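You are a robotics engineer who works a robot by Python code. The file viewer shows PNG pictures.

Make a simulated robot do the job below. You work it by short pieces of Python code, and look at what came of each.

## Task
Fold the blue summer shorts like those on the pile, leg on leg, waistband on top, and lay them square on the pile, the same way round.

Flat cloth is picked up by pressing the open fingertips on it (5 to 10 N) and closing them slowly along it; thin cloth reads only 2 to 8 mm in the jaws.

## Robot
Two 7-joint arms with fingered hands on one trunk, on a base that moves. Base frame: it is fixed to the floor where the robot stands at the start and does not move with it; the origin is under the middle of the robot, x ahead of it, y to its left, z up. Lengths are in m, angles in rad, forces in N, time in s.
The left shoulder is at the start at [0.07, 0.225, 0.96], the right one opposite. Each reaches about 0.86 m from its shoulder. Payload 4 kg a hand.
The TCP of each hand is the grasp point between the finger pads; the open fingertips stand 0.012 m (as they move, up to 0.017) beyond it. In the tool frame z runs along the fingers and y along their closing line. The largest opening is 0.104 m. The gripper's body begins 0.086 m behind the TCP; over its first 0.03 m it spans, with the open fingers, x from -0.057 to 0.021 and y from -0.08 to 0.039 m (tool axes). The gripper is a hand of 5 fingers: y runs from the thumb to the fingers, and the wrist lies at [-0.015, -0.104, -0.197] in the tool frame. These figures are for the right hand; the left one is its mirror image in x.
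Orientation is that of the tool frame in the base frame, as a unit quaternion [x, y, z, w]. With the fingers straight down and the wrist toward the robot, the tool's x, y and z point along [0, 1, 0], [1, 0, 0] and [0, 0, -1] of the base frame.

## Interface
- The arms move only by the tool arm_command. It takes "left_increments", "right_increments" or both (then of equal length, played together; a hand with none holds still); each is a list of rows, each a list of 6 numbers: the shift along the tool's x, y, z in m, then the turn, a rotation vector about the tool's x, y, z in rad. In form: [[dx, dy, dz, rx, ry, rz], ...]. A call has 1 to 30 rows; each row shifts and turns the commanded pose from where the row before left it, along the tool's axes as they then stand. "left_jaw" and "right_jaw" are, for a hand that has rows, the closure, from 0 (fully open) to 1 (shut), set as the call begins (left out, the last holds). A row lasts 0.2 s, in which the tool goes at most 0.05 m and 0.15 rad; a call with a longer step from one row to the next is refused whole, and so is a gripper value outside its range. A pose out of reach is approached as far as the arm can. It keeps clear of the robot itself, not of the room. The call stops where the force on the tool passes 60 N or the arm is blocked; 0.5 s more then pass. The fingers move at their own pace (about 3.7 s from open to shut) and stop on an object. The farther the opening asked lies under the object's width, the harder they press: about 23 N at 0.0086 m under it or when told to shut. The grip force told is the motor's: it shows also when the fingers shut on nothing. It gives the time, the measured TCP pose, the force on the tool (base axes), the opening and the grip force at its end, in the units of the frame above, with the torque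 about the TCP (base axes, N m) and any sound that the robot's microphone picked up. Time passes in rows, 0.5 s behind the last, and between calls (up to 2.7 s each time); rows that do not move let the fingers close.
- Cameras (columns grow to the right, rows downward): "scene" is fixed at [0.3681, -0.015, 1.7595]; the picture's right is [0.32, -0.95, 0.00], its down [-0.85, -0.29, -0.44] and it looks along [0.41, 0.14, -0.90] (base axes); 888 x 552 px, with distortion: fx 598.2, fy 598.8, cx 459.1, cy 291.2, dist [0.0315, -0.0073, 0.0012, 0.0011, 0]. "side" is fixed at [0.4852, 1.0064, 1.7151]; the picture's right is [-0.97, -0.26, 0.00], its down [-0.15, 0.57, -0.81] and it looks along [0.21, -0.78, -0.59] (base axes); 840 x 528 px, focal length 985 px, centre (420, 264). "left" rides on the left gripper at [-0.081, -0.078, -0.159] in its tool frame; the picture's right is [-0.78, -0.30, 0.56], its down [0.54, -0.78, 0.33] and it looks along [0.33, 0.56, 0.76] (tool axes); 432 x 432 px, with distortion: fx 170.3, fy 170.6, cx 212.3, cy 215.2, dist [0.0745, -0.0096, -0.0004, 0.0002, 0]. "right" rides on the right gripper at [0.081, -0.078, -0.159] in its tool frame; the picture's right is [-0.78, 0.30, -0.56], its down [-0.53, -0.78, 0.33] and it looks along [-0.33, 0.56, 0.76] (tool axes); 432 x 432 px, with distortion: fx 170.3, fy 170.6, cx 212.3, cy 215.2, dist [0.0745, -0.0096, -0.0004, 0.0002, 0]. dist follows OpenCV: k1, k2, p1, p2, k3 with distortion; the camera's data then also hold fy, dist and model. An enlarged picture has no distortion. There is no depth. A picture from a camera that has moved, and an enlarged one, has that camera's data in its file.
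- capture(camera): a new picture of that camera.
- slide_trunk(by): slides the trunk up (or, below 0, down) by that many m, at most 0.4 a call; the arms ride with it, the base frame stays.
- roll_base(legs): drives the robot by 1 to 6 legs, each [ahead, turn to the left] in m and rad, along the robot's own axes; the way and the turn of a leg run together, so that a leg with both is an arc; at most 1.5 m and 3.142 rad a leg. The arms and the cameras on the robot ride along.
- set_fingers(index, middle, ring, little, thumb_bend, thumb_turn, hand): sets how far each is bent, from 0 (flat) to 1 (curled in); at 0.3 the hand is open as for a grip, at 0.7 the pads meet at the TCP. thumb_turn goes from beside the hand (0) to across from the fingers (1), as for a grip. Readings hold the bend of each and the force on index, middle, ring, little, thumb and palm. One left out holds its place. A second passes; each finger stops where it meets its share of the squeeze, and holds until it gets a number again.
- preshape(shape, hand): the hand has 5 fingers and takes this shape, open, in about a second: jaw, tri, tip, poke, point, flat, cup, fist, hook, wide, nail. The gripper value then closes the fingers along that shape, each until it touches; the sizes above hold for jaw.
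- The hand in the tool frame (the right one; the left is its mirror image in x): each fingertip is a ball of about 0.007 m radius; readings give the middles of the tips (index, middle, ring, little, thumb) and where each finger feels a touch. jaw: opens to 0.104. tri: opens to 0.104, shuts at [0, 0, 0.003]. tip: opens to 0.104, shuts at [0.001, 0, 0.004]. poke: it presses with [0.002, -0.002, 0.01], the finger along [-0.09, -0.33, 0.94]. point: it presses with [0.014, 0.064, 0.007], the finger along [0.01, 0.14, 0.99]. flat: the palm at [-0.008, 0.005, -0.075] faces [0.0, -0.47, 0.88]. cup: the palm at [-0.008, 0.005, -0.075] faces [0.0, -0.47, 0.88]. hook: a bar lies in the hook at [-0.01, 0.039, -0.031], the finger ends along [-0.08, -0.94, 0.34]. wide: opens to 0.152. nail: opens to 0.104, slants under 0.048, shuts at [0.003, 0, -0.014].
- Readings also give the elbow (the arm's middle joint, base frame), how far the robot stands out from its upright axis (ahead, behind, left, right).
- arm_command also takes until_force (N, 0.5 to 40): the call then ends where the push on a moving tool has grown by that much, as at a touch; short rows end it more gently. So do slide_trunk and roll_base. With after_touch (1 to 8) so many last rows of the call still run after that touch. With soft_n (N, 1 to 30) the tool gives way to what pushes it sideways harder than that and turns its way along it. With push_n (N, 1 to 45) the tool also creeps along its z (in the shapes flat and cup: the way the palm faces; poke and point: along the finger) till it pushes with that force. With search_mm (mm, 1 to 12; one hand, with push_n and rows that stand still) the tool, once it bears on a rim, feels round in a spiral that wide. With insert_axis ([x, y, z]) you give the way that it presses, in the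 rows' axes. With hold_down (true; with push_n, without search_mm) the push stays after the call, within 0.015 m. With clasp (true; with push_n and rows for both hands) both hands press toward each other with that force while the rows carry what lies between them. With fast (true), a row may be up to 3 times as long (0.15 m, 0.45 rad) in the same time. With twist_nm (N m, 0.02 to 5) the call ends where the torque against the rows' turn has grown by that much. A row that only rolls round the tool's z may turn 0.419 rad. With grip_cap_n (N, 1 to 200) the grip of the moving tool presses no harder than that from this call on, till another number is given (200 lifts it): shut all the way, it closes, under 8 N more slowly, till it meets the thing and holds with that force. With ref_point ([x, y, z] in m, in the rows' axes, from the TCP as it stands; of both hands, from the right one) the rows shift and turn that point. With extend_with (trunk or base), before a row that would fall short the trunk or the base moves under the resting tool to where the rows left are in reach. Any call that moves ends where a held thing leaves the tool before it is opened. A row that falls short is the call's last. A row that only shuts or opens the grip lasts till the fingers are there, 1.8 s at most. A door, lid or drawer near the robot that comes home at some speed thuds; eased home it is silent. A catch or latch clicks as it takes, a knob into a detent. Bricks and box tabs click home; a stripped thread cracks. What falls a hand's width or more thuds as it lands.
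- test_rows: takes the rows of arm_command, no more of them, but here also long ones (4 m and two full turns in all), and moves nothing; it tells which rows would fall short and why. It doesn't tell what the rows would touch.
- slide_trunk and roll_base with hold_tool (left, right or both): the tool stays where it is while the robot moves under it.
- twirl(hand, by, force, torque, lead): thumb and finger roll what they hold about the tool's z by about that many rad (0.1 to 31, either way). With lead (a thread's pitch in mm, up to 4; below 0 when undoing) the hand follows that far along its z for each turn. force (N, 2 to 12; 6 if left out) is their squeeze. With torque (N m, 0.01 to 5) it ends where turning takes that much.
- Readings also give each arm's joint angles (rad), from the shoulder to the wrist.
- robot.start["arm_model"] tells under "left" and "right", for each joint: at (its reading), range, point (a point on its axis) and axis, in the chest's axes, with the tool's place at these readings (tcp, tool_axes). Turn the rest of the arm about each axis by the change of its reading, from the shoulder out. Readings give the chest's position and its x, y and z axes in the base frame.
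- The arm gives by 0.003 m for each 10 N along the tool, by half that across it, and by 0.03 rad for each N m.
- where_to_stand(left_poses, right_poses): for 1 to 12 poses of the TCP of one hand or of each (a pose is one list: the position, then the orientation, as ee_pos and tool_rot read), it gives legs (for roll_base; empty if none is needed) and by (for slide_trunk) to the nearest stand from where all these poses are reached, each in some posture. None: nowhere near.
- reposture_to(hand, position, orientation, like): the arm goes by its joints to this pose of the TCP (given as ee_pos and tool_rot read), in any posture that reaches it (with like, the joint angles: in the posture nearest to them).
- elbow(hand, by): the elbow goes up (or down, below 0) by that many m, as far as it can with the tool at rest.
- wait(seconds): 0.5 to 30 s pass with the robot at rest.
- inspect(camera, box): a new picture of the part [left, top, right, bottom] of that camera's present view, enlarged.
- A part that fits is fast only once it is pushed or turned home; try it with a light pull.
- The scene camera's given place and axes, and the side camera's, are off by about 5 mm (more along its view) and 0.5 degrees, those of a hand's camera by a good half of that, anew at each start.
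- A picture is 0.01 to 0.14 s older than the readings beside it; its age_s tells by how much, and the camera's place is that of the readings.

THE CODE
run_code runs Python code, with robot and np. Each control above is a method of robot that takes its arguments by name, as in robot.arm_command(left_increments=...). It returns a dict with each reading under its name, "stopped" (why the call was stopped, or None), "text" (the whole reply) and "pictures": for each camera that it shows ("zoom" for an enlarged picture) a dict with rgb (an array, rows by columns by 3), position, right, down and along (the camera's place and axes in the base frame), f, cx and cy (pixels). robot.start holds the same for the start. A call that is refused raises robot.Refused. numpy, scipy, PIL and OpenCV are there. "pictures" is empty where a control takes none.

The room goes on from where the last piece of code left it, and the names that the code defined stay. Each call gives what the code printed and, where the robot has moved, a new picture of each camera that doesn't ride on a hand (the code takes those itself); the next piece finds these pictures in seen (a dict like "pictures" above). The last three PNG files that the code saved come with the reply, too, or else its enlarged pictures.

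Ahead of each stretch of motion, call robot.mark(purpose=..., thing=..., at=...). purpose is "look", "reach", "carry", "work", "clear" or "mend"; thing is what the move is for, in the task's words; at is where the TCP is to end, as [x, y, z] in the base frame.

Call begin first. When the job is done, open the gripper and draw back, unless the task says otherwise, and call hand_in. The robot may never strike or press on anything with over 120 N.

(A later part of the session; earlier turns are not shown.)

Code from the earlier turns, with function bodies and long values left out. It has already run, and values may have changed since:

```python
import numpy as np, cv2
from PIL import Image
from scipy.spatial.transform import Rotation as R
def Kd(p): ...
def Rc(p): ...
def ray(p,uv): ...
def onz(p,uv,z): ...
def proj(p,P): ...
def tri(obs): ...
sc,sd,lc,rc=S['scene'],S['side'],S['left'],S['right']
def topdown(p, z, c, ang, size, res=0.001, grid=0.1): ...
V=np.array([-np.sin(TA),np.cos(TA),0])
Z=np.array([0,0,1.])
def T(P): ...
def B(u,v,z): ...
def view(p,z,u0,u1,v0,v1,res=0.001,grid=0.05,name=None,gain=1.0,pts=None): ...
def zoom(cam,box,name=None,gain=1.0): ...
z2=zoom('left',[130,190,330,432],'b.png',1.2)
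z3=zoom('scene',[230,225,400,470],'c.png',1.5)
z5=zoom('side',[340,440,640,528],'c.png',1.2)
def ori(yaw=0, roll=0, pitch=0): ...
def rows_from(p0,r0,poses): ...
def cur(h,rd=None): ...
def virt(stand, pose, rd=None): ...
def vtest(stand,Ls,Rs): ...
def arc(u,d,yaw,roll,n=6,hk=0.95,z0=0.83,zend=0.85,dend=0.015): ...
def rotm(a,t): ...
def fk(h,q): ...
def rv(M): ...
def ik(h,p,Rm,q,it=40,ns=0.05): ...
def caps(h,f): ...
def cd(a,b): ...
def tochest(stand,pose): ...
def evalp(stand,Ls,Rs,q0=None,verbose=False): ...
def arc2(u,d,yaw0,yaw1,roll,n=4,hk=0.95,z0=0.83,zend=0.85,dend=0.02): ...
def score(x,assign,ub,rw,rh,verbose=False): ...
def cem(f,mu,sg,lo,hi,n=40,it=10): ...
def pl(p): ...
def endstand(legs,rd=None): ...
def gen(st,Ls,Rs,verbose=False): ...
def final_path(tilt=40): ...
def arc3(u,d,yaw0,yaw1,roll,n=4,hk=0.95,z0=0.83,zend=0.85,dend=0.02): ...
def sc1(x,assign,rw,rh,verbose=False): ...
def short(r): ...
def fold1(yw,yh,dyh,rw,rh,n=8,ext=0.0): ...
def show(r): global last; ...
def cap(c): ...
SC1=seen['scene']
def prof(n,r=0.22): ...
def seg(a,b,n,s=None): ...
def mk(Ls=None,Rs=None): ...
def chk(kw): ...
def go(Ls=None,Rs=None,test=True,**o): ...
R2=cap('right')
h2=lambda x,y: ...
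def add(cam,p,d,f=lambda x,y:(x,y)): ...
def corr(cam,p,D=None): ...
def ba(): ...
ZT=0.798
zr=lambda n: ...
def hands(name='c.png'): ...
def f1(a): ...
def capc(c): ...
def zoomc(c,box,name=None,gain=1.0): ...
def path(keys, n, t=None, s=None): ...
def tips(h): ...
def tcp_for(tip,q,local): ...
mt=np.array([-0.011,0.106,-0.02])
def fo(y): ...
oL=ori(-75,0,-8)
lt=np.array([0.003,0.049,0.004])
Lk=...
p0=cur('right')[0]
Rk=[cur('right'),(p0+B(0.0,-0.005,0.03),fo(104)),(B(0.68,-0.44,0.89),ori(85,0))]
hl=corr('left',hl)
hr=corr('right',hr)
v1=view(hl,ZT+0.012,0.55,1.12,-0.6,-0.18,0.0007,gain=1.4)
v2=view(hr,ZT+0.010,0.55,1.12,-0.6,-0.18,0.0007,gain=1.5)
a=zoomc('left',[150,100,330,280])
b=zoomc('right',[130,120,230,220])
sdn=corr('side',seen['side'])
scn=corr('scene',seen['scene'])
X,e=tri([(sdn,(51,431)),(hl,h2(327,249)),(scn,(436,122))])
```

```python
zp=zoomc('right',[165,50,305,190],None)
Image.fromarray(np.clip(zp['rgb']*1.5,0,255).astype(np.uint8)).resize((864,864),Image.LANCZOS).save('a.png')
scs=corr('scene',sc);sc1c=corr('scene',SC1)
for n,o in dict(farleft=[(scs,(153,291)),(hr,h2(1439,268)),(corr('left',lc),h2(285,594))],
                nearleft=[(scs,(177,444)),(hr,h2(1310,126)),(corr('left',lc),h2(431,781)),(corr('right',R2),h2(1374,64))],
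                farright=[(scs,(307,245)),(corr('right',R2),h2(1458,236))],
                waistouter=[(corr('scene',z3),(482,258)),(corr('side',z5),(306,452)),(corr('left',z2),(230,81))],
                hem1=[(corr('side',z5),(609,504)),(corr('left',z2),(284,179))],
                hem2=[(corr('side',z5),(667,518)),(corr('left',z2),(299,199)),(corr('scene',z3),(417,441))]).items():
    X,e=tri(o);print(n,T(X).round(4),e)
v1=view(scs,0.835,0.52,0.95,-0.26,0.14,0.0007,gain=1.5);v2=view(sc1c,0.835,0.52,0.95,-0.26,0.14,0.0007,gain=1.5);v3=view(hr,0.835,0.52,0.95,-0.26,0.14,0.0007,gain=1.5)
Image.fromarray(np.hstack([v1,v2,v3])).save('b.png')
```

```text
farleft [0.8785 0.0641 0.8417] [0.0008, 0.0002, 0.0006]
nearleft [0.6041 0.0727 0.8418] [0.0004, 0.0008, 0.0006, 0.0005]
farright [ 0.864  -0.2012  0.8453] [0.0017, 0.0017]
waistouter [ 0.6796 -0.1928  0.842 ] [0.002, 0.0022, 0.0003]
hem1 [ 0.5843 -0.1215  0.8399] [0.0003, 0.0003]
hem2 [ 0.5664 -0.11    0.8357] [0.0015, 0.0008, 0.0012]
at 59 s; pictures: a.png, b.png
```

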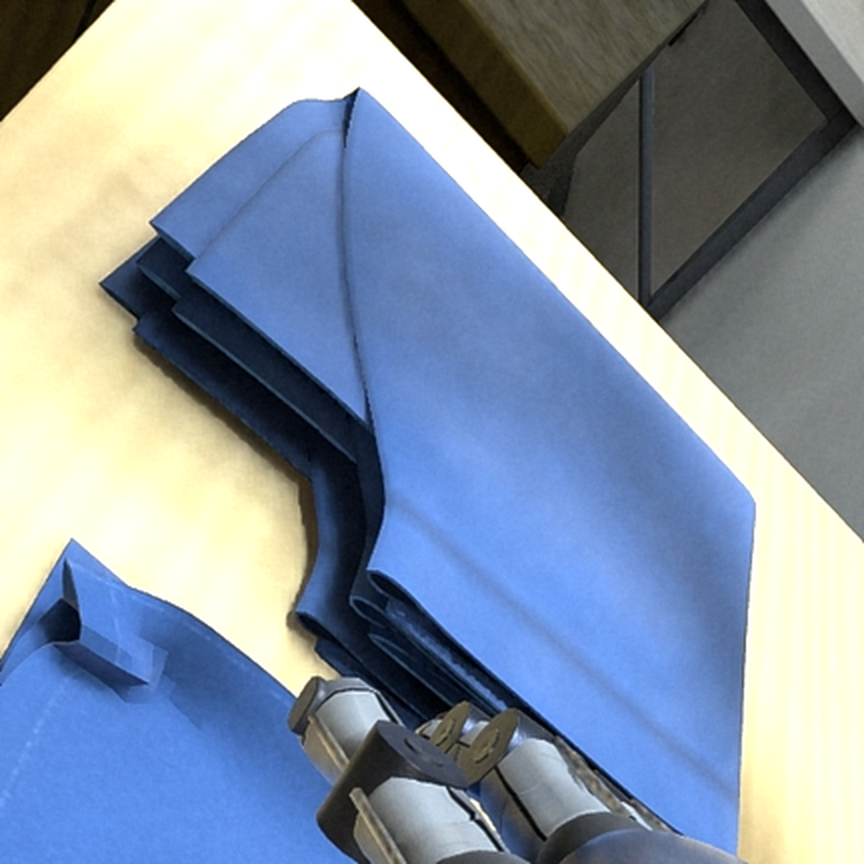

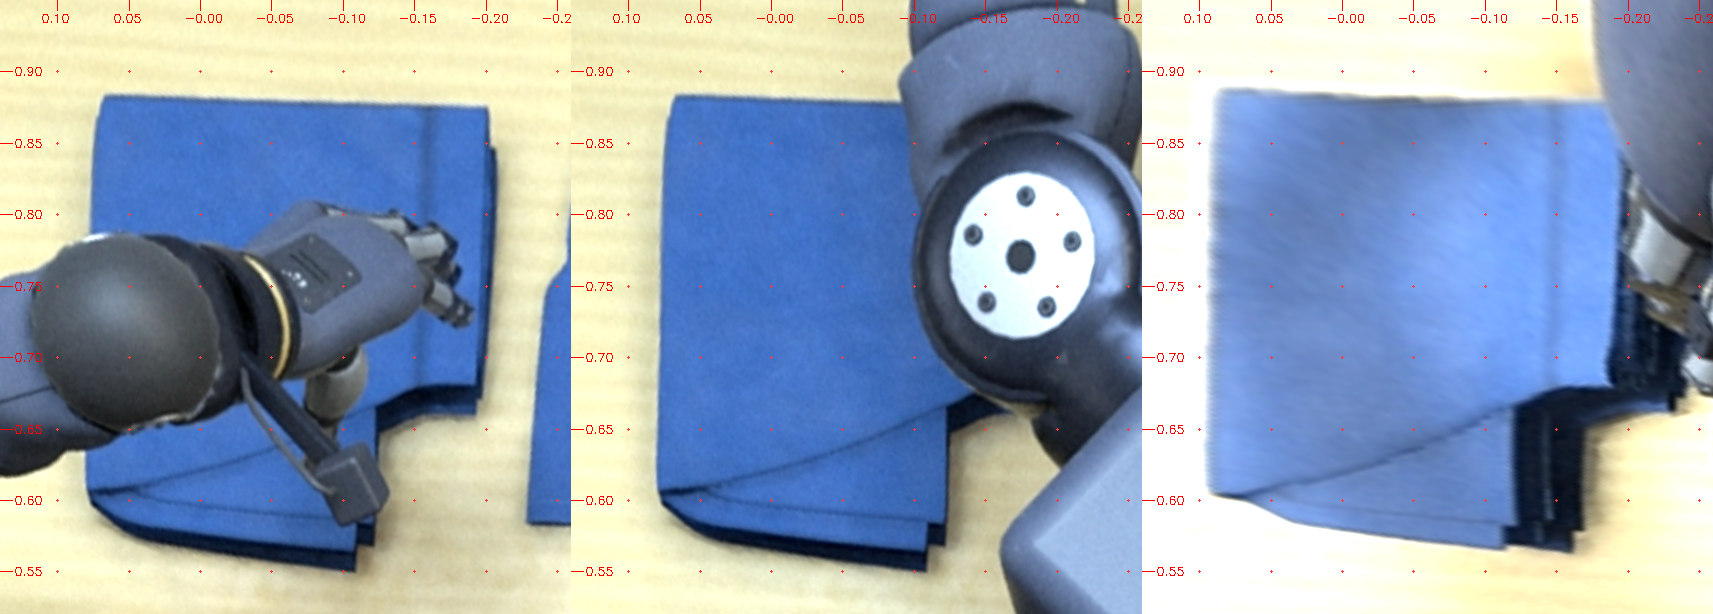

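```python
def o2(h,psi,rho,pitch=0.0,back=0.0,yaw=0.0):
    # hands yawed inward by psi, leaning outward by rho; whole pair pitched forward about v, then turned by yaw
    s=1 if h=='right' else -1
    q=ori(s*psi,0,-back)*R.from_rotvec([0,s*np.radians(rho),0])
    return R.from_rotvec(Z*np.radians(yaw))*R.from_rotvec(-V*np.radians(pitch))*q
for h in ('left','right'):
    q=o2(h,24,4);s=1 if h=='right' else -1
    print(h,'cam',T(q.apply([0.081*s,-0.078,-0.159])).round(3),'z',T(q.apply([0,0,1])).round(3),'pitched z',T(o2(h,24,4,70).apply([0,0,1])).round(2))
UC=0.79
def f2(a,vL=-0.364,vR=-0.50,r0=0.245,r1=0.232,pe=70,psi=24,rho=4):
    s=a/180;rr=r0+(r1-r0)*s;u=UC+rr*np.cos(np.radians(a));z=0.815+0.025*s+0.80*rr*np.sin(np.radians(a))
    return (B(u,vL,z),o2('left',psi,rho,pe*s)),(B(u,vR,z),o2('right',psi,rho,pe*s))
hovL=(B(1.055,-0.373,0.87),o2('left',24,4));hovR=(B(1.055,-0.491,0.87),o2('right',24,4))
A=[f2(a) for a in np.linspace(0,75,6)]
print(short(robot.test_rows(**mk([(B(1.02,-0.33,0.88),oL),hovL]+[a[0] for a in A],[(B(0.85,-0.52,0.9),ori(55)),hovR]+[a[1] for a in A]))))
A=[f2(a) for a in np.linspace(75,180,8)]
for st in [(0.087,-0.273,-12.6,1.169),(0.06,-0.30,0,1.169),(0.08,-0.34,12,1.169),(0.11,-0.278,-12.6,1.169)]:
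    print(st,short(vtest(st,[a[0] for a in A],[a[1] for a in A]))[:420])
def lay(tilt=25):
    Ls=[];Rs=[]
    for v,z,p in ((-0.24,1.13,0),(-0.1,0.99,tilt*0.5),(0.055,0.865,tilt),(0.08,0.93,tilt)):
        Ls.append((B(0.635,v,z),o2('left',0,4,-p,0,90)));Rs.append((B(0.85,v,z),o2('right',0,4,-p,0,90)))
    return Ls,Rs
Ls,Rs=lay()
b=cem(lambda x:gen(tuple(x),Ls,Rs),[0.33,-0.4,50,1.25],[0.05,0.1,15,0.08],[0.1,-0.8,0,1.12],[0.42,0.1,95,1.4],n=30,it=8)
print('final',b[0].round(3),b[1].round(2));gen(b[1],Ls,Rs,True)
```

```text
left cam [-0.1   -0.032  0.164] z [-0.028 -0.064 -0.998] pitched z [ 0.93 -0.06 -0.37]
right cam [-0.1    0.032  0.164] z [-0.028  0.064 -0.998] pitched z [ 0.93  0.06 -0.37]
every row is in reach
(0.087, -0.273, -12.6, 1.169) every row is in reach
(0.06, -0.3, 0, 1.169) every row is in reach
(0.08, -0.34, 12, 1.169) every row is in reach
(0.11, -0.278, -12.6, 1.169) every row is in reach
final 0.0 [ 0.36 -0.32 36.8   1.13]
[0.001 0.   ] 0.091 0.08 [ 2.72 -0.24 -1.64  1.68  2.33 -1.75  2.64] [ 1.89  1.18 -1.3   1.91  2.02 -1.41 -0.05]
[0. 0.] 0.091 0.115 [ 2.65 -0.02 -2.16  2.14  2.16 -1.07  2.57] [ 1.69  0.73 -1.5   1.71  1.71 -1.27  0.09]
[0. 0.] 0.091 0.229 [ 1.91  0.65 -2.11  2.08  1.45 -1.26  2.37] [ 1.5   0.07 -1.59  0.84  1.62 -1.31 -0.13]
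[0. 0.] 0.091 0.225 [ 1.95  0.76 -1.94  2.05  1.56 -1.43  2.22] [ 1.59 -0.06 -1.5   0.64  1.63 -1.43 -0.2 ]
at 59 s; pictures: scene, side
```

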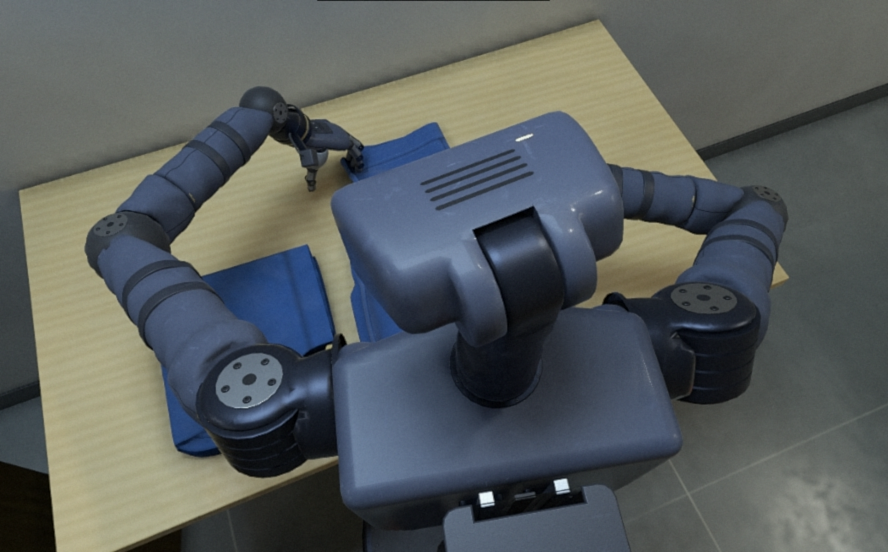

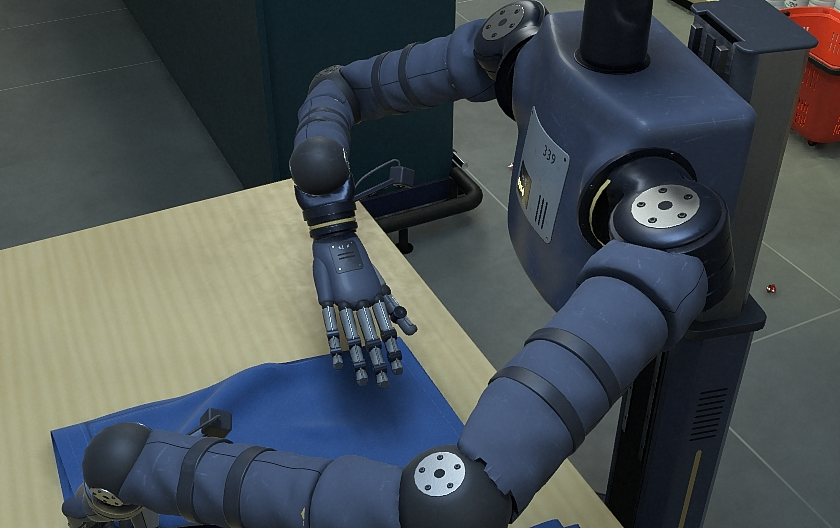

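```python
robot.mark(purpose='reach',thing='blue summer shorts: waistband, both ends',at=B(1.055,-0.43,0.815).tolist())
show(robot.preshape(shape='jaw',hand='right'))
Lk=[cur('left'),(tcp_for(B(1.022,-0.361,0.8145),oL,lt),oL),(tcp_for(B(1.03,-0.378,0.85),ori(-68,0,-6),lt),ori(-68,0,-6)),(B(1.055,-0.37,0.872),o2('left',24,4))]
Rk=[cur('right'),(B(0.86,-0.53,0.90),ori(55)),(B(1.055,-0.495,0.872),o2('right',24,4))]
r=go(path(Lk,16,[0,0.2,0.42,1]),path(Rk,16),left_jaw=0.58,right_jaw=0.58)
hl,hr=hands('a.png');hl=corr('left',hl);hr=corr('right',hr)
v1=view(hl,ZT+0.012,0.85,1.15,-0.6,-0.25,0.0005,gain=1.4);v2=view(hr,ZT+0.012,0.85,1.15,-0.6,-0.25,0.0005,gain=1.5)
Image.fromarray(np.hstack([v1,v2])).save('b.png')
zc=zoomc('side',[20,330,520,528],'c.png',1.5)
```

```text
t 60.0 stopped None base [ 0.37  -0.336] -12.6 chest 1.1692
  left [ 1.0071 -0.2967  0.8266] F [-1.5  0.5 -0.9] open 0.0828 grip 0.1 ff [0.0, 0.0, 0.0, 0.1, 0.0, 0.0] elb [ 0.78 -0.01  1.09]
  right [ 0.6797 -0.4404  0.8906] F [-0.8  0.7  0.2] open 0.1 grip 0.0 ff [0.0, 0.0, 0.0, 0.1, 0.0, 0.0] elb [ 0.55 -0.82  1.03]
left_increments 16 max step 0.018 0.102
right_increments 16 max step 0.033 0.083
every row is in reach
t 63.7 stopped None base [ 0.37  -0.336] -12.6 chest 1.1688
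  left [ 1.055  -0.3696  0.8727] F [-1.2  0.1  0.8] open 0.0438 grip 0.1 ff [0.0, 0.1, 0.0, 0.0, 0.0, 0.0] elb [ 0.8  -0.05  1.11]
  right [ 1.0548 -0.4969  0.8703] F [-1.1  2.2 -1.2] open 0.0426 grip 0.1 ff [0.1, 0.1, 0.0, 0.0, 0.0, 0.0] elb [ 0.68 -0.68  1.06]
   ["left joints allow a turn about the tool's z of: [1.396, -1.745]", "right joints allow a turn about the tool's z of: [1.396, -0.524]"]
at 64 s; pictures: scene, side, a.png, b.png, c.png
```

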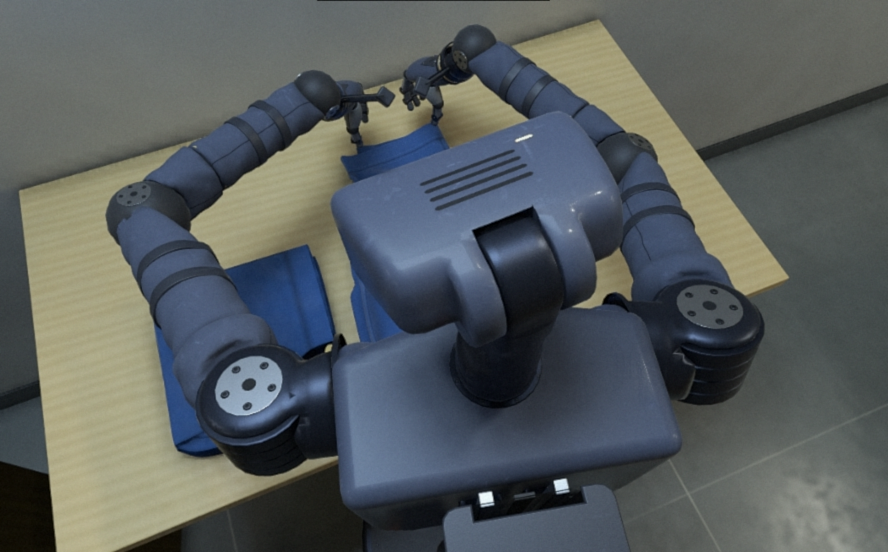

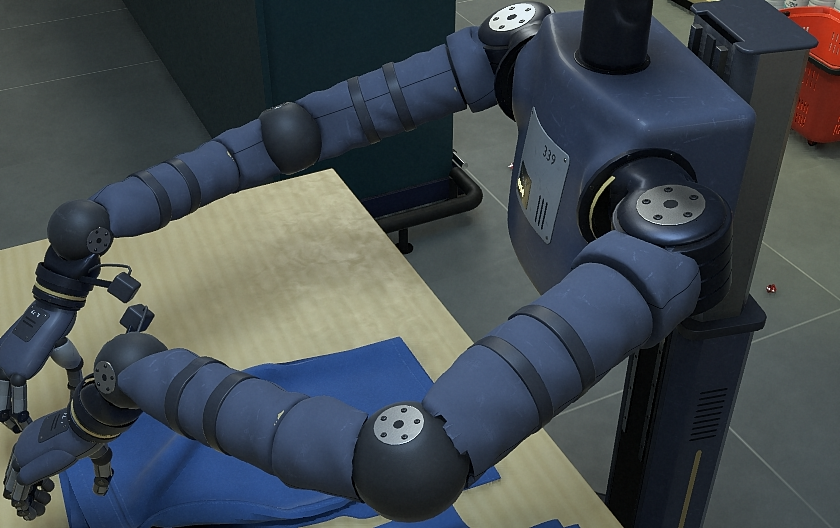

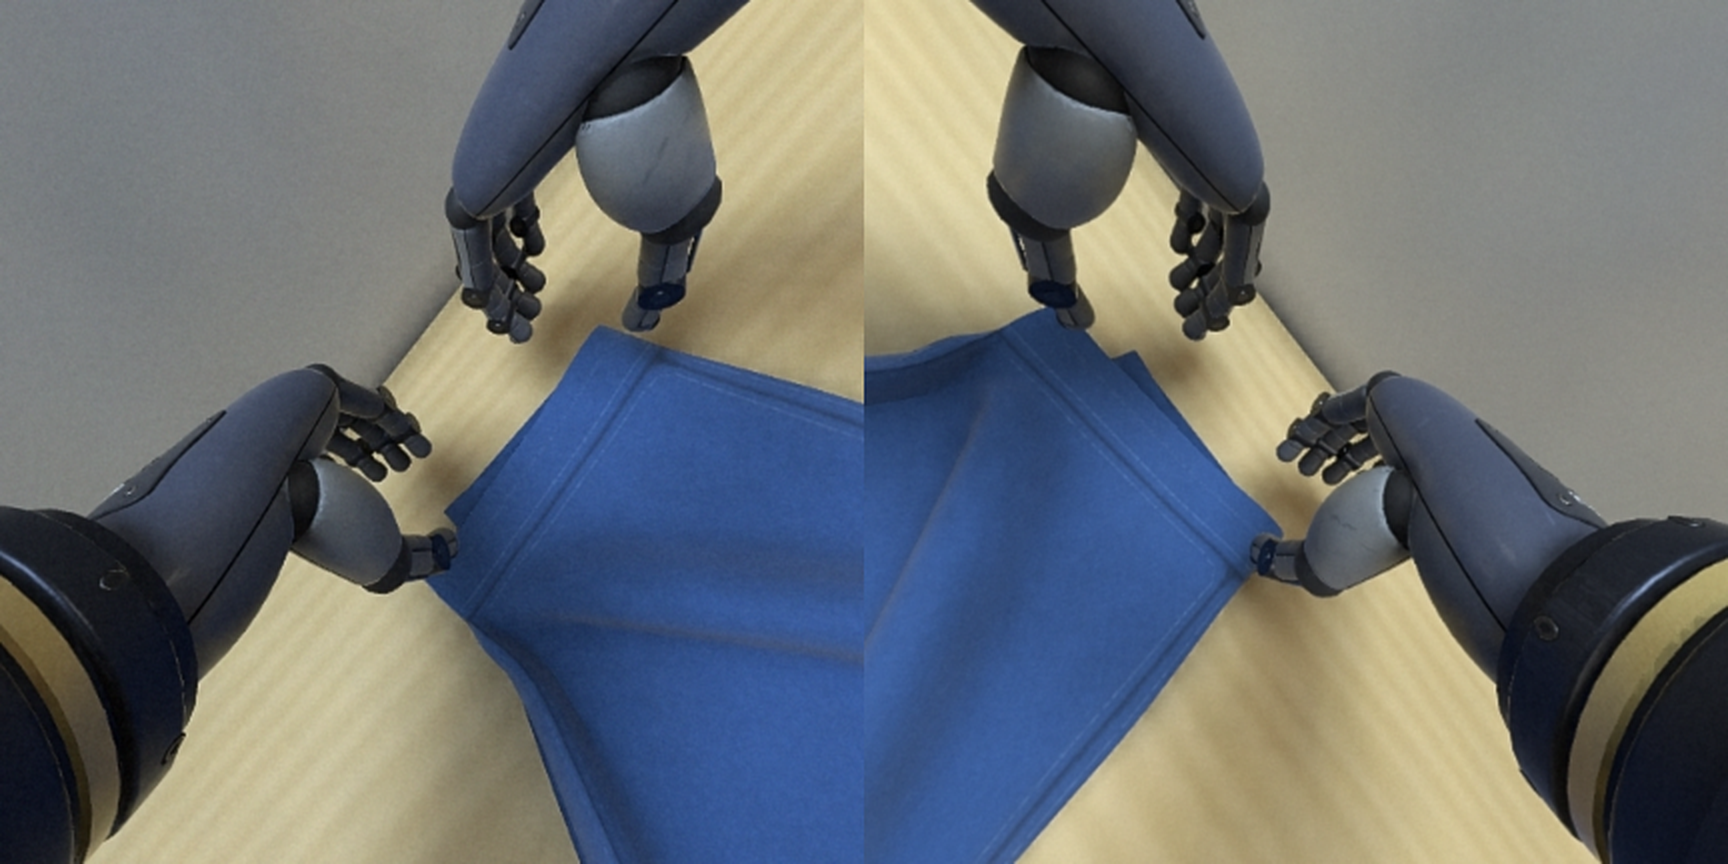

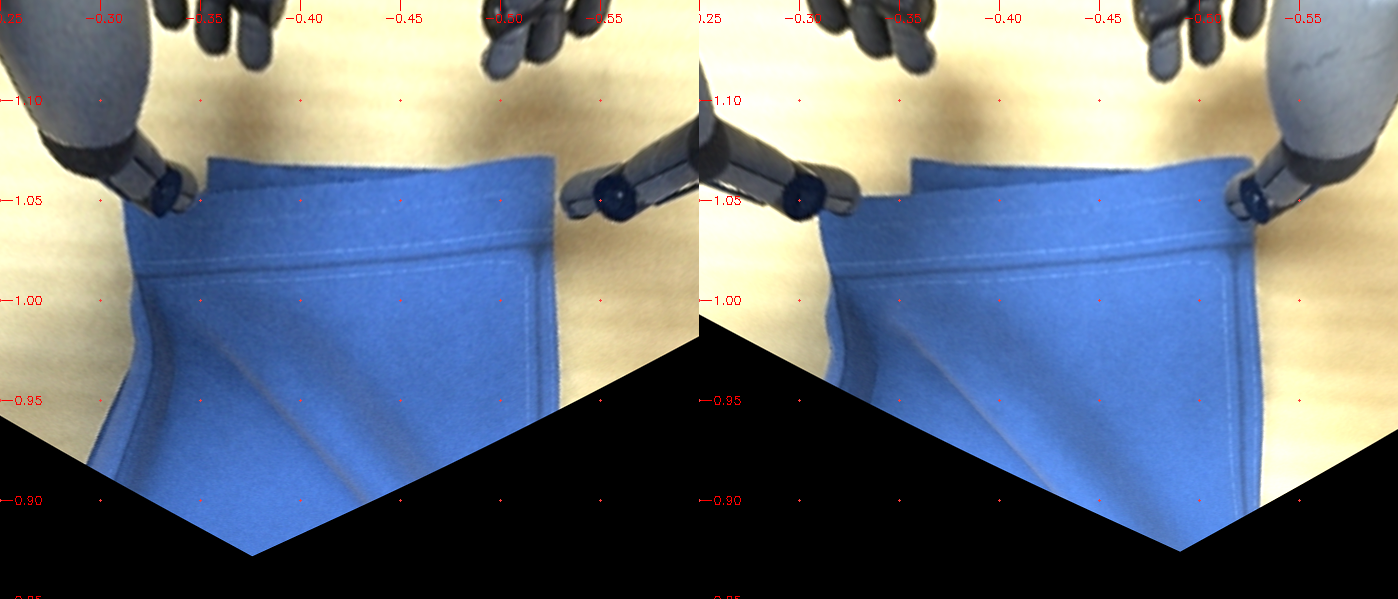

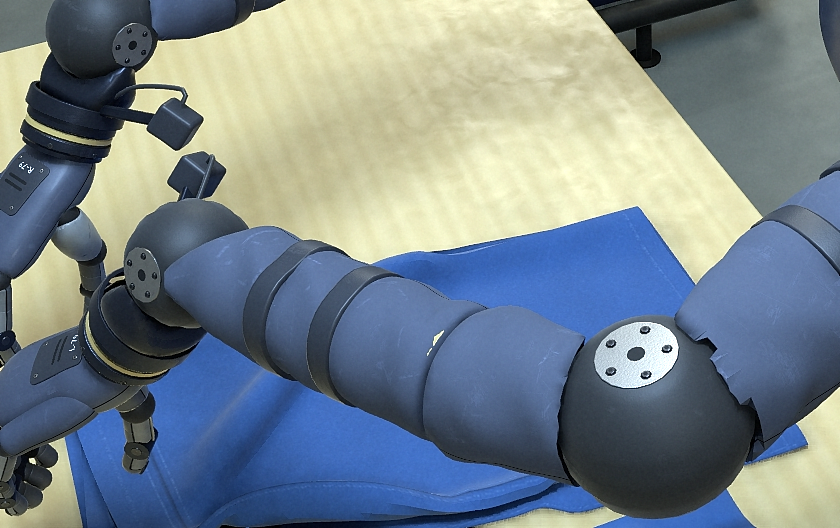

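```python
robot.mark(purpose='mend',thing='blue summer shorts: even up the waistband corners',at=B(1.057,-0.515,0.815).tolist())
qLp=ori(-40,0,-18)*R.from_rotvec([0,np.radians(3),0]);li=np.array([-0.006,0.029,0.004])
qRp=o2('right',20,3,0,-2);rt=np.array([0,-0.029,0.003])
Lt=(tcp_for(B(1.0615,-0.378,0.818),qLp,li),qLp);Rt=(tcp_for(B(1.031,-0.487,0.820),qRp,rt),qRp)
r=go(seg(cur('left'),Lt,7),seg(cur('right'),Rt,7))
r=show(robot.arm_command(left_increments=zr(9),right_increments=zr(9),push_n=4))
print(tips('left').round(4),tips('right').round(4))
hl,hr=hands('a.png')
```

```text
left_increments 7 max step 0.008 0.078
right_increments 7 max step 0.009 0.014
every row is in reach
t 65.6 stopped None base [ 0.37  -0.336] -12.6 chest 1.1688
  left [ 1.0448 -0.357   0.8308] F [-0.1  1.9  0.8] open 0.0438 grip 0.1 ff [0.1, 0.1, 0.1, 0.1, 0.0, 0.0] elb [ 0.81 -0.1   1.11]
  right [ 1.0583 -0.4765  0.825 ] F [-1.3  0.9  1.3] open 0.0426 grip 0.1 ff [0.0, 0.0, 0.0, 0.0, 0.0, 0.0] elb [ 0.68 -0.66  1.04]
   ["left joints allow a turn about the tool's z of: [0.698, -1.396]", "right joints allow a turn about the tool's z of: [1.222, -0.524]"]
t 67.7 stopped None base [ 0.37  -0.336] -12.6 chest 1.1688
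  left [ 1.0429 -0.3551  0.8214] F [1.1 0.1 3.5] open 0.044 grip 0.0 ff [0.1, 0.0, 0.0, 0.0, 0.0, 0.0] elb [ 0.81 -0.1   1.1 ]
  right [ 1.0578 -0.4762  0.8173] F [0.1 0.2 4.9] open 0.0424 grip 0.2 ff [0.0, 0.0, 0.1, 0.0, 0.0, 0.0] elb [ 0.68 -0.66  1.03]
   ["left joints allow a turn about the tool's z of: [0.698, -1.396]", "right joints allow a turn about the tool's z of: [1.222, -0.524]"]
[[ 1.0582 -0.3755  0.8088]
 [ 1.0703 -0.3641  0.8101]
 [ 1.0835 -0.3526  0.8124]
 [ 1.096  -0.3448  0.8255]
 [ 1.0219 -0.337   0.8271]] [[ 1.0834 -0.46    0.8151]
 [ 1.0891 -0.4771  0.814 ]
 [ 1.0953 -0.4913  0.8173]
 [ 1.1028 -0.5064  0.8276]
 [ 1.0307 -0.486   0.8128]]
at 68 s; pictures: scene, side, a.png
```

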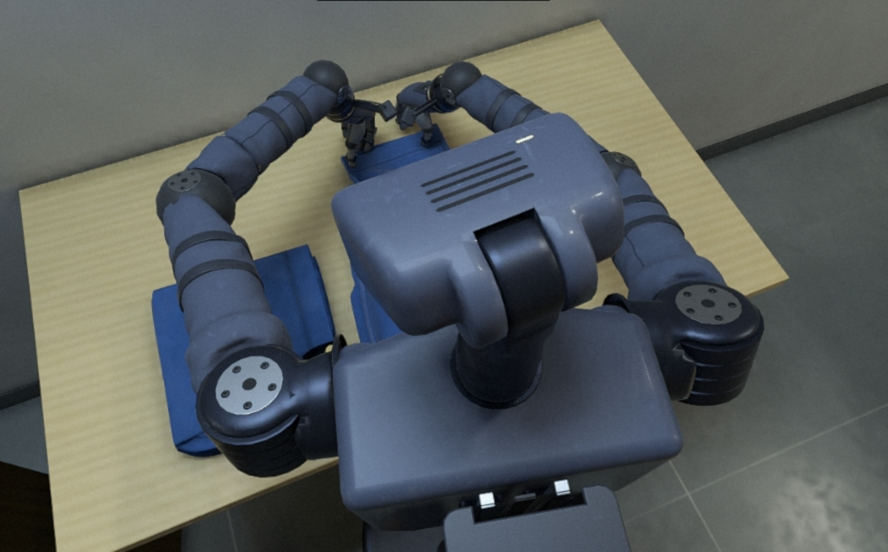

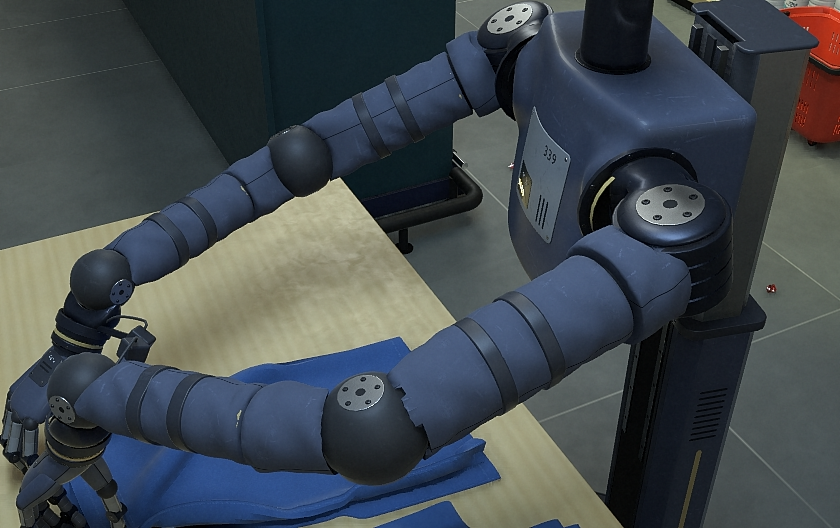

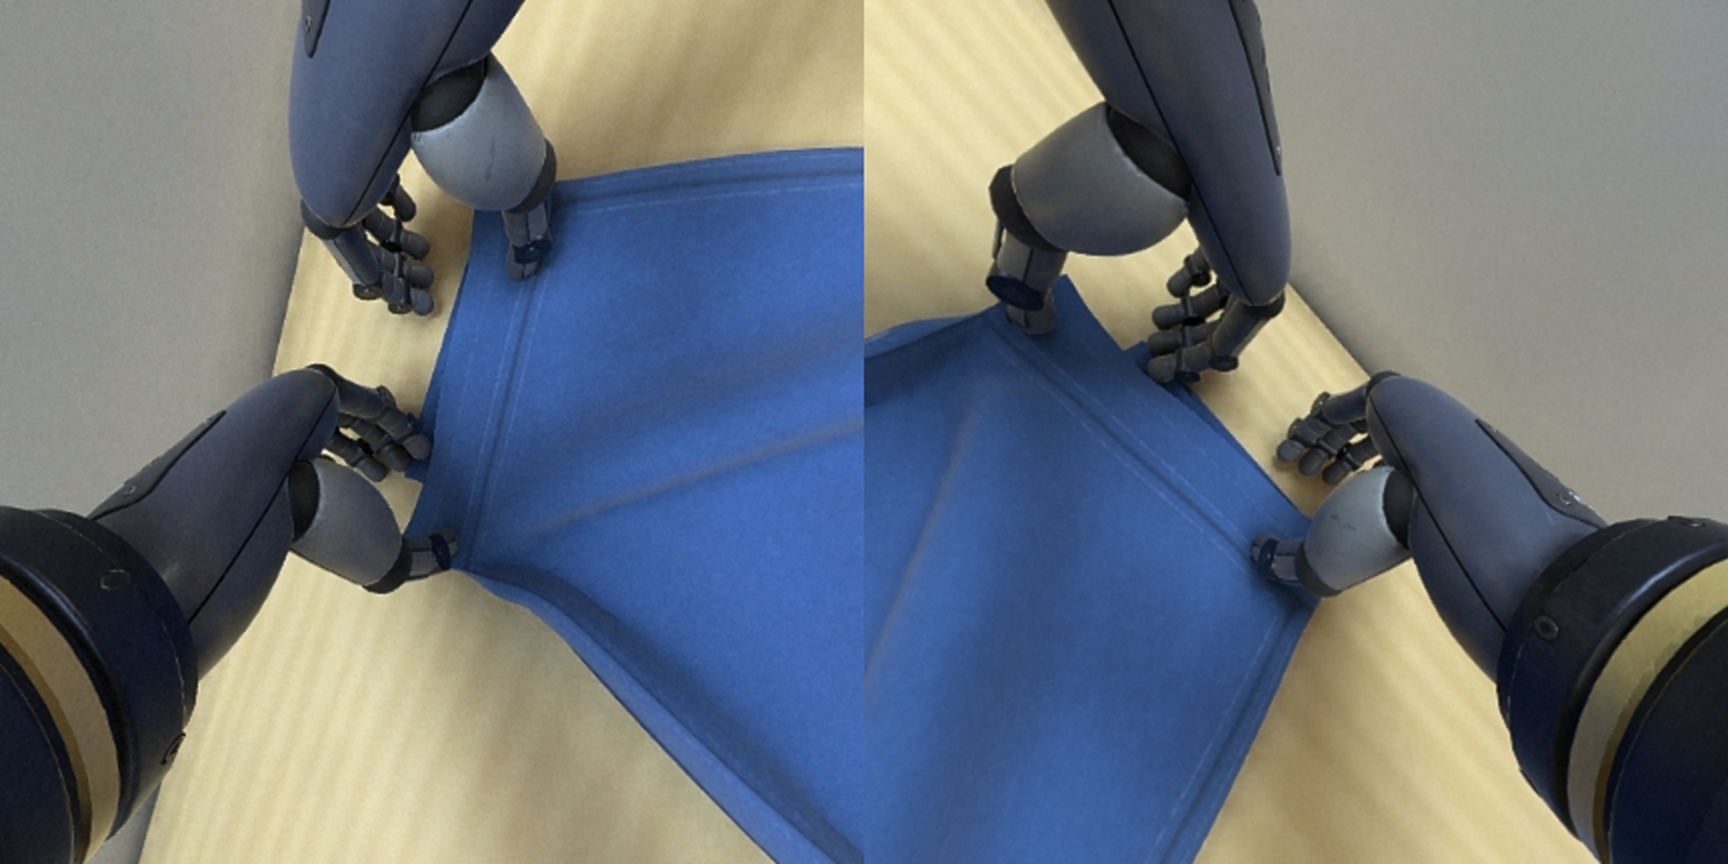

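```python
p0,q0=cur('right')
kw=mk(None,seg((p0,q0),(p0+B(0.004,-0.04,0),q0),9))
r=show(robot.arm_command(left_increments=zr(9),right_increments=kw['right_increments'],push_n=4))
print(tips('left').round(4),tips('right').round(4))
hl,hr=hands('a.png');hl=corr('left',hl);hr=corr('right',hr)
v1=view(hl,ZT+0.012,0.8,1.15,-0.6,-0.25,0.0005,gain=1.4);v2=view(hr,ZT+0.012,0.8,1.15,-0.6,-0.25,0.0005,gain=1.5)
Image.fromarray(np.hstack([v1,v2])).save('b.png')
```

```text
t 70.0 stopped None base [ 0.37  -0.336] -12.6 chest 1.1688
  left [ 1.0423 -0.3548  0.8218] F [0.1 0.3 3.9] open 0.0436 grip 0.0 ff [0.0, 0.0, 0.0, 0.0, 0.0, 0.0] elb [ 0.81 -0.1   1.1 ]
  right [ 1.0616 -0.5141  0.8169] F [-1.5  2.8  4.7] open 0.0432 grip 0.1 ff [0.1, 0.0, 0.0, 0.0, 0.1, 0.1] elb [ 0.67 -0.67  1.03]
   ["left joints allow a turn about the tool's z of: [0.698, -1.571]", "right joints allow a turn about the tool's z of: [1.396, -0.349]"]
[[ 1.0583 -0.3765  0.8095]
 [ 1.0698 -0.3639  0.8106]
 [ 1.0829 -0.3524  0.8129]
 [ 1.0954 -0.3446  0.826 ]
 [ 1.0214 -0.3367  0.8274]] [[ 1.0873 -0.498   0.8147]
 [ 1.0929 -0.5152  0.8135]
 [ 1.0991 -0.5294  0.8167]
 [ 1.1066 -0.5446  0.827 ]
 [ 1.0337 -0.5247  0.8122]]
at 70 s; pictures: scene, side, a.png, b.png
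```

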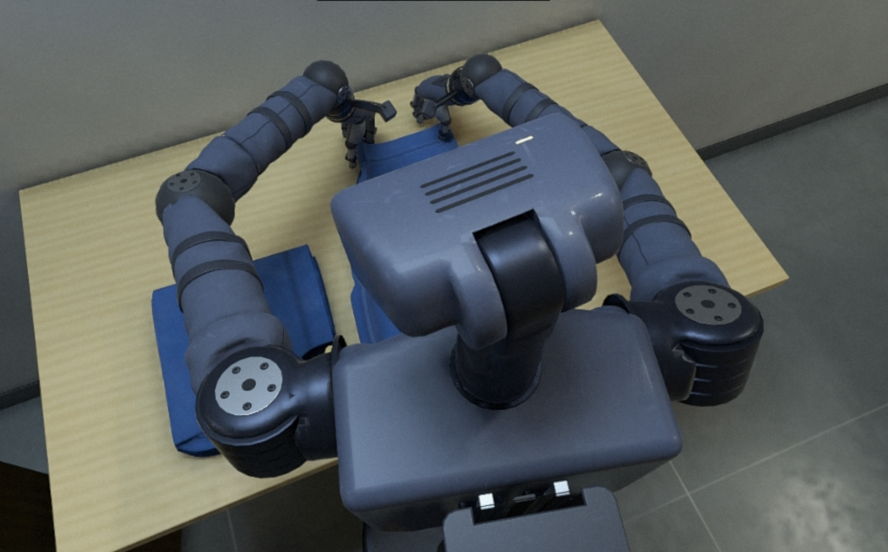

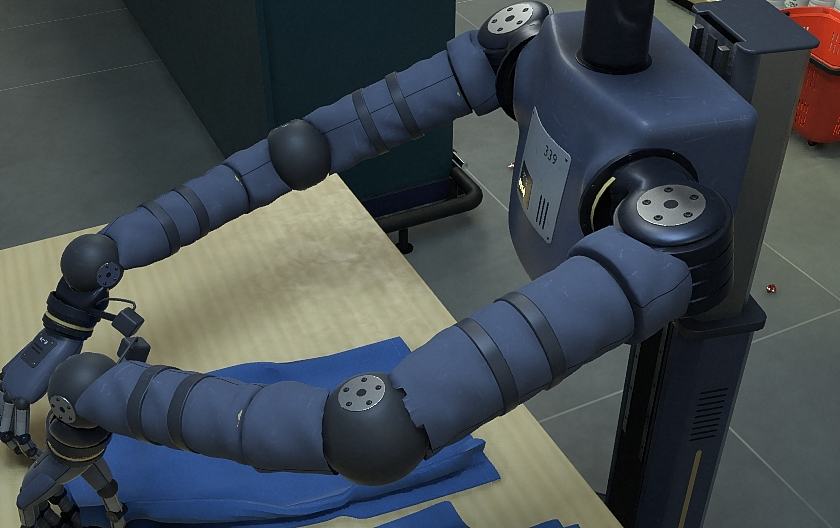

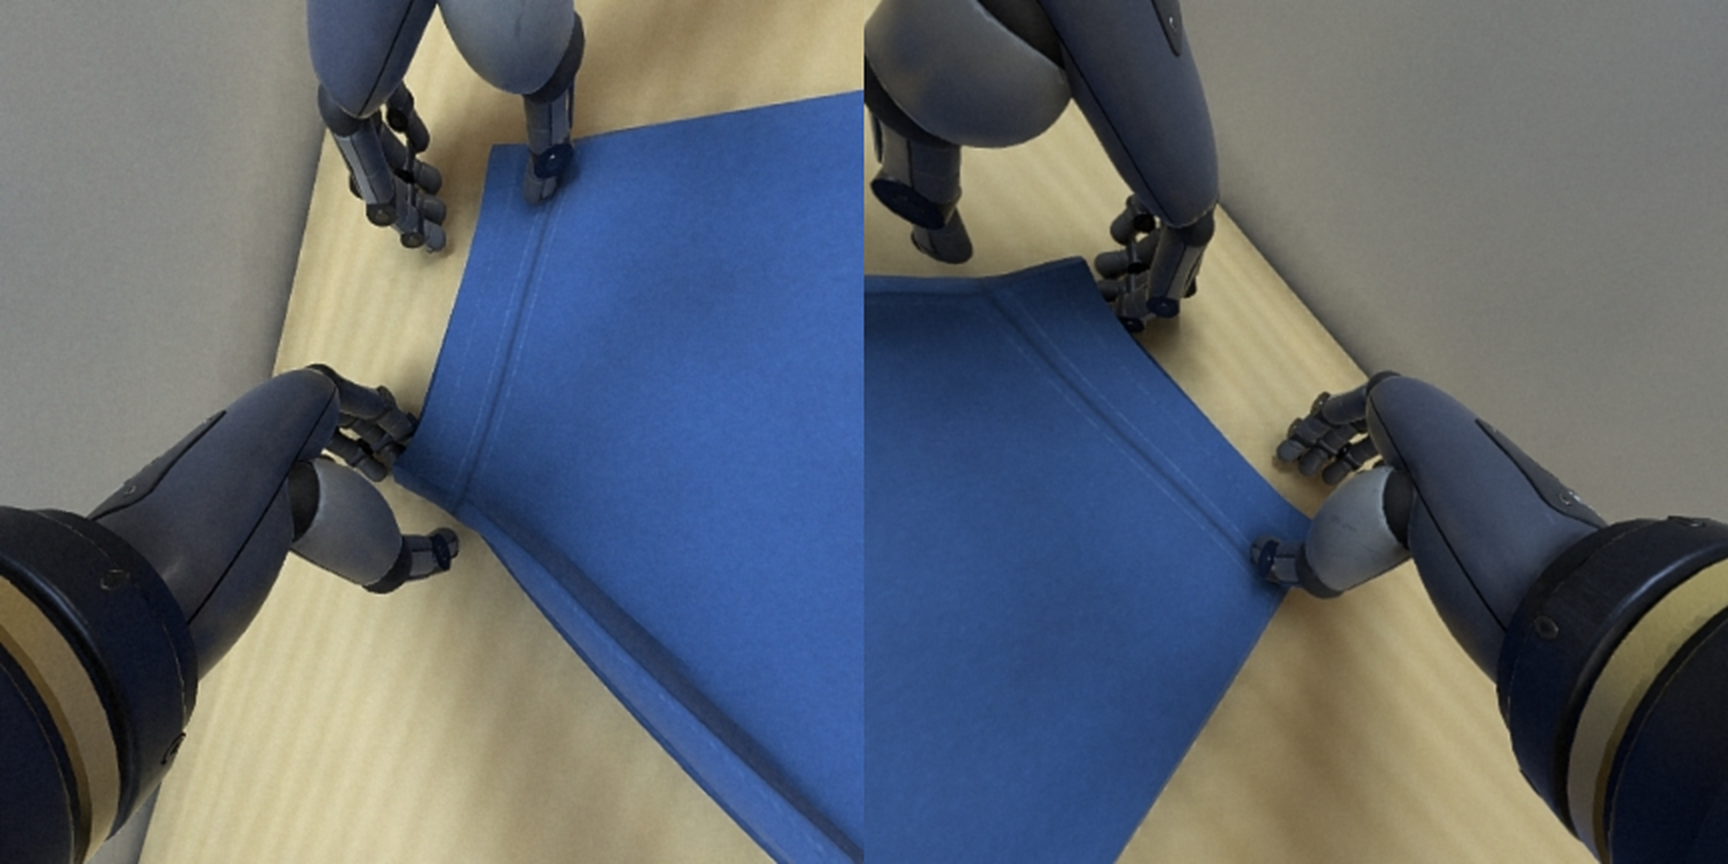

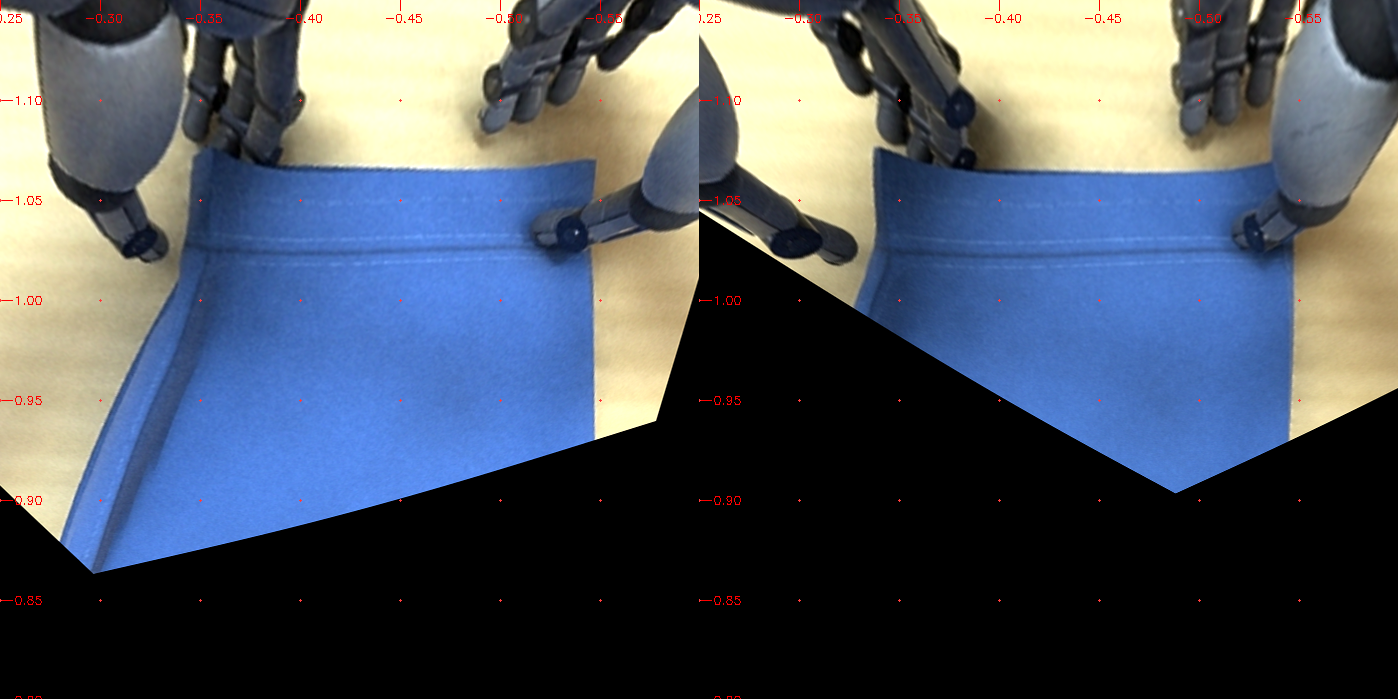

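```python
robot.mark(purpose='reach',thing='blue summer shorts: waistband, both ends',at=B(1.04,-0.45,0.815).tolist())
qL=o2('left',22,2,0,6.5);qR=o2('right',20,2,0,6.5)
pL,q0=cur('left')
Lk=[cur('left'),(pL+B(0.002,0,0.004),q0),(pL+B(0.024,0.0,0.012),q0),(tcp_for(B(1.036,-0.366,0.836),o2('left',26,2,0,10),rt),o2('left',26,2,0,10)),(tcp_for(B(1.03,-0.372,0.817),qL,rt),qL)]
th=tips('right')[4]
Rk=[cur('right'),(tcp_for(B(th[0],th[1],0.8135),qR,rt),qR)]
r=go(path(Lk,11,[0,0.12,0.38,0.7,1]),path(Rk,11,[0,1]))
r=show(robot.arm_command(left_increments=zr(7),right_increments=zr(7),push_n=7))
print(tips('left').round(4),tips('right').round(4))
hl,hr=hands('a.png');hl=corr('left',hl);hr=corr('right',hr)
v1=view(hl,ZT+0.010,0.85,1.15,-0.6,-0.25,0.0005,gain=1.4);v2=view(hr,ZT+0.010,0.85,1.15,-0.6,-0.25,0.0005,gain=1.5)
Image.fromarray(np.hstack([v1,v2])).save('b.png')
```

```text
left_increments 11 max step 0.012 0.106
right_increments 11 max step 0.0 0.016
every row is in reach
t 72.5 stopped None base [ 0.37  -0.336] -12.6 chest 1.169
  left [ 1.0566 -0.3809  0.8146] F [-1.4  1.   3. ] open 0.0442 grip 0.0 ff [1.6, 0.0, 0.0, 0.1, 0.1, 0.0] elb [ 0.81 -0.09  1.1 ]
  right [ 1.0625 -0.5151  0.8136] F [-0.   1.6  4.9] open 0.0448 grip 0.1 ff [0.1, 4.2, 0.0, 0.0, 0.0, 0.0] elb [ 0.69 -0.64  1.06]
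   ["left joints allow a turn about the tool's z of: [1.047, -1.222]", "right joints allow a turn about the tool's z of: [1.047, -0.175]"]
t 74.4 stopped None base [ 0.37  -0.336] -12.6 chest 1.169
  left [ 1.057  -0.3813  0.814 ] F [-0.7  0.9  6.7] open 0.0448 grip 0.1 ff [1.2, 4.4, 0.0, 0.1, 0.0, 0.1] elb [ 0.81 -0.09  1.09]
  right [ 1.0625 -0.515   0.8139] F [0.3 1.7 6.7] open 0.0438 grip 0.1 ff [0.6, 5.2, 0.1, 0.1, 0.1, 0.0] elb [ 0.69 -0.63  1.06]
   ["left joints allow a turn about the tool's z of: [1.047, -1.222]", "right joints allow a turn about the tool's z of: [1.047, -0.175]"]
[[ 1.0799 -0.3968  0.8065]
 [ 1.0873 -0.3815  0.8065]
 [ 1.0956 -0.3665  0.8084]
 [ 1.103  -0.3533  0.821 ]
 [ 1.0299 -0.3697  0.8137]] [[ 1.0871 -0.4993  0.8078]
 [ 1.0929 -0.5157  0.8071]
 [ 1.0999 -0.5299  0.8109]
 [ 1.1087 -0.5441  0.8214]
 [ 1.0333 -0.525   0.8139]]
at 74 s; pictures: scene, side, a.png, b.png
```

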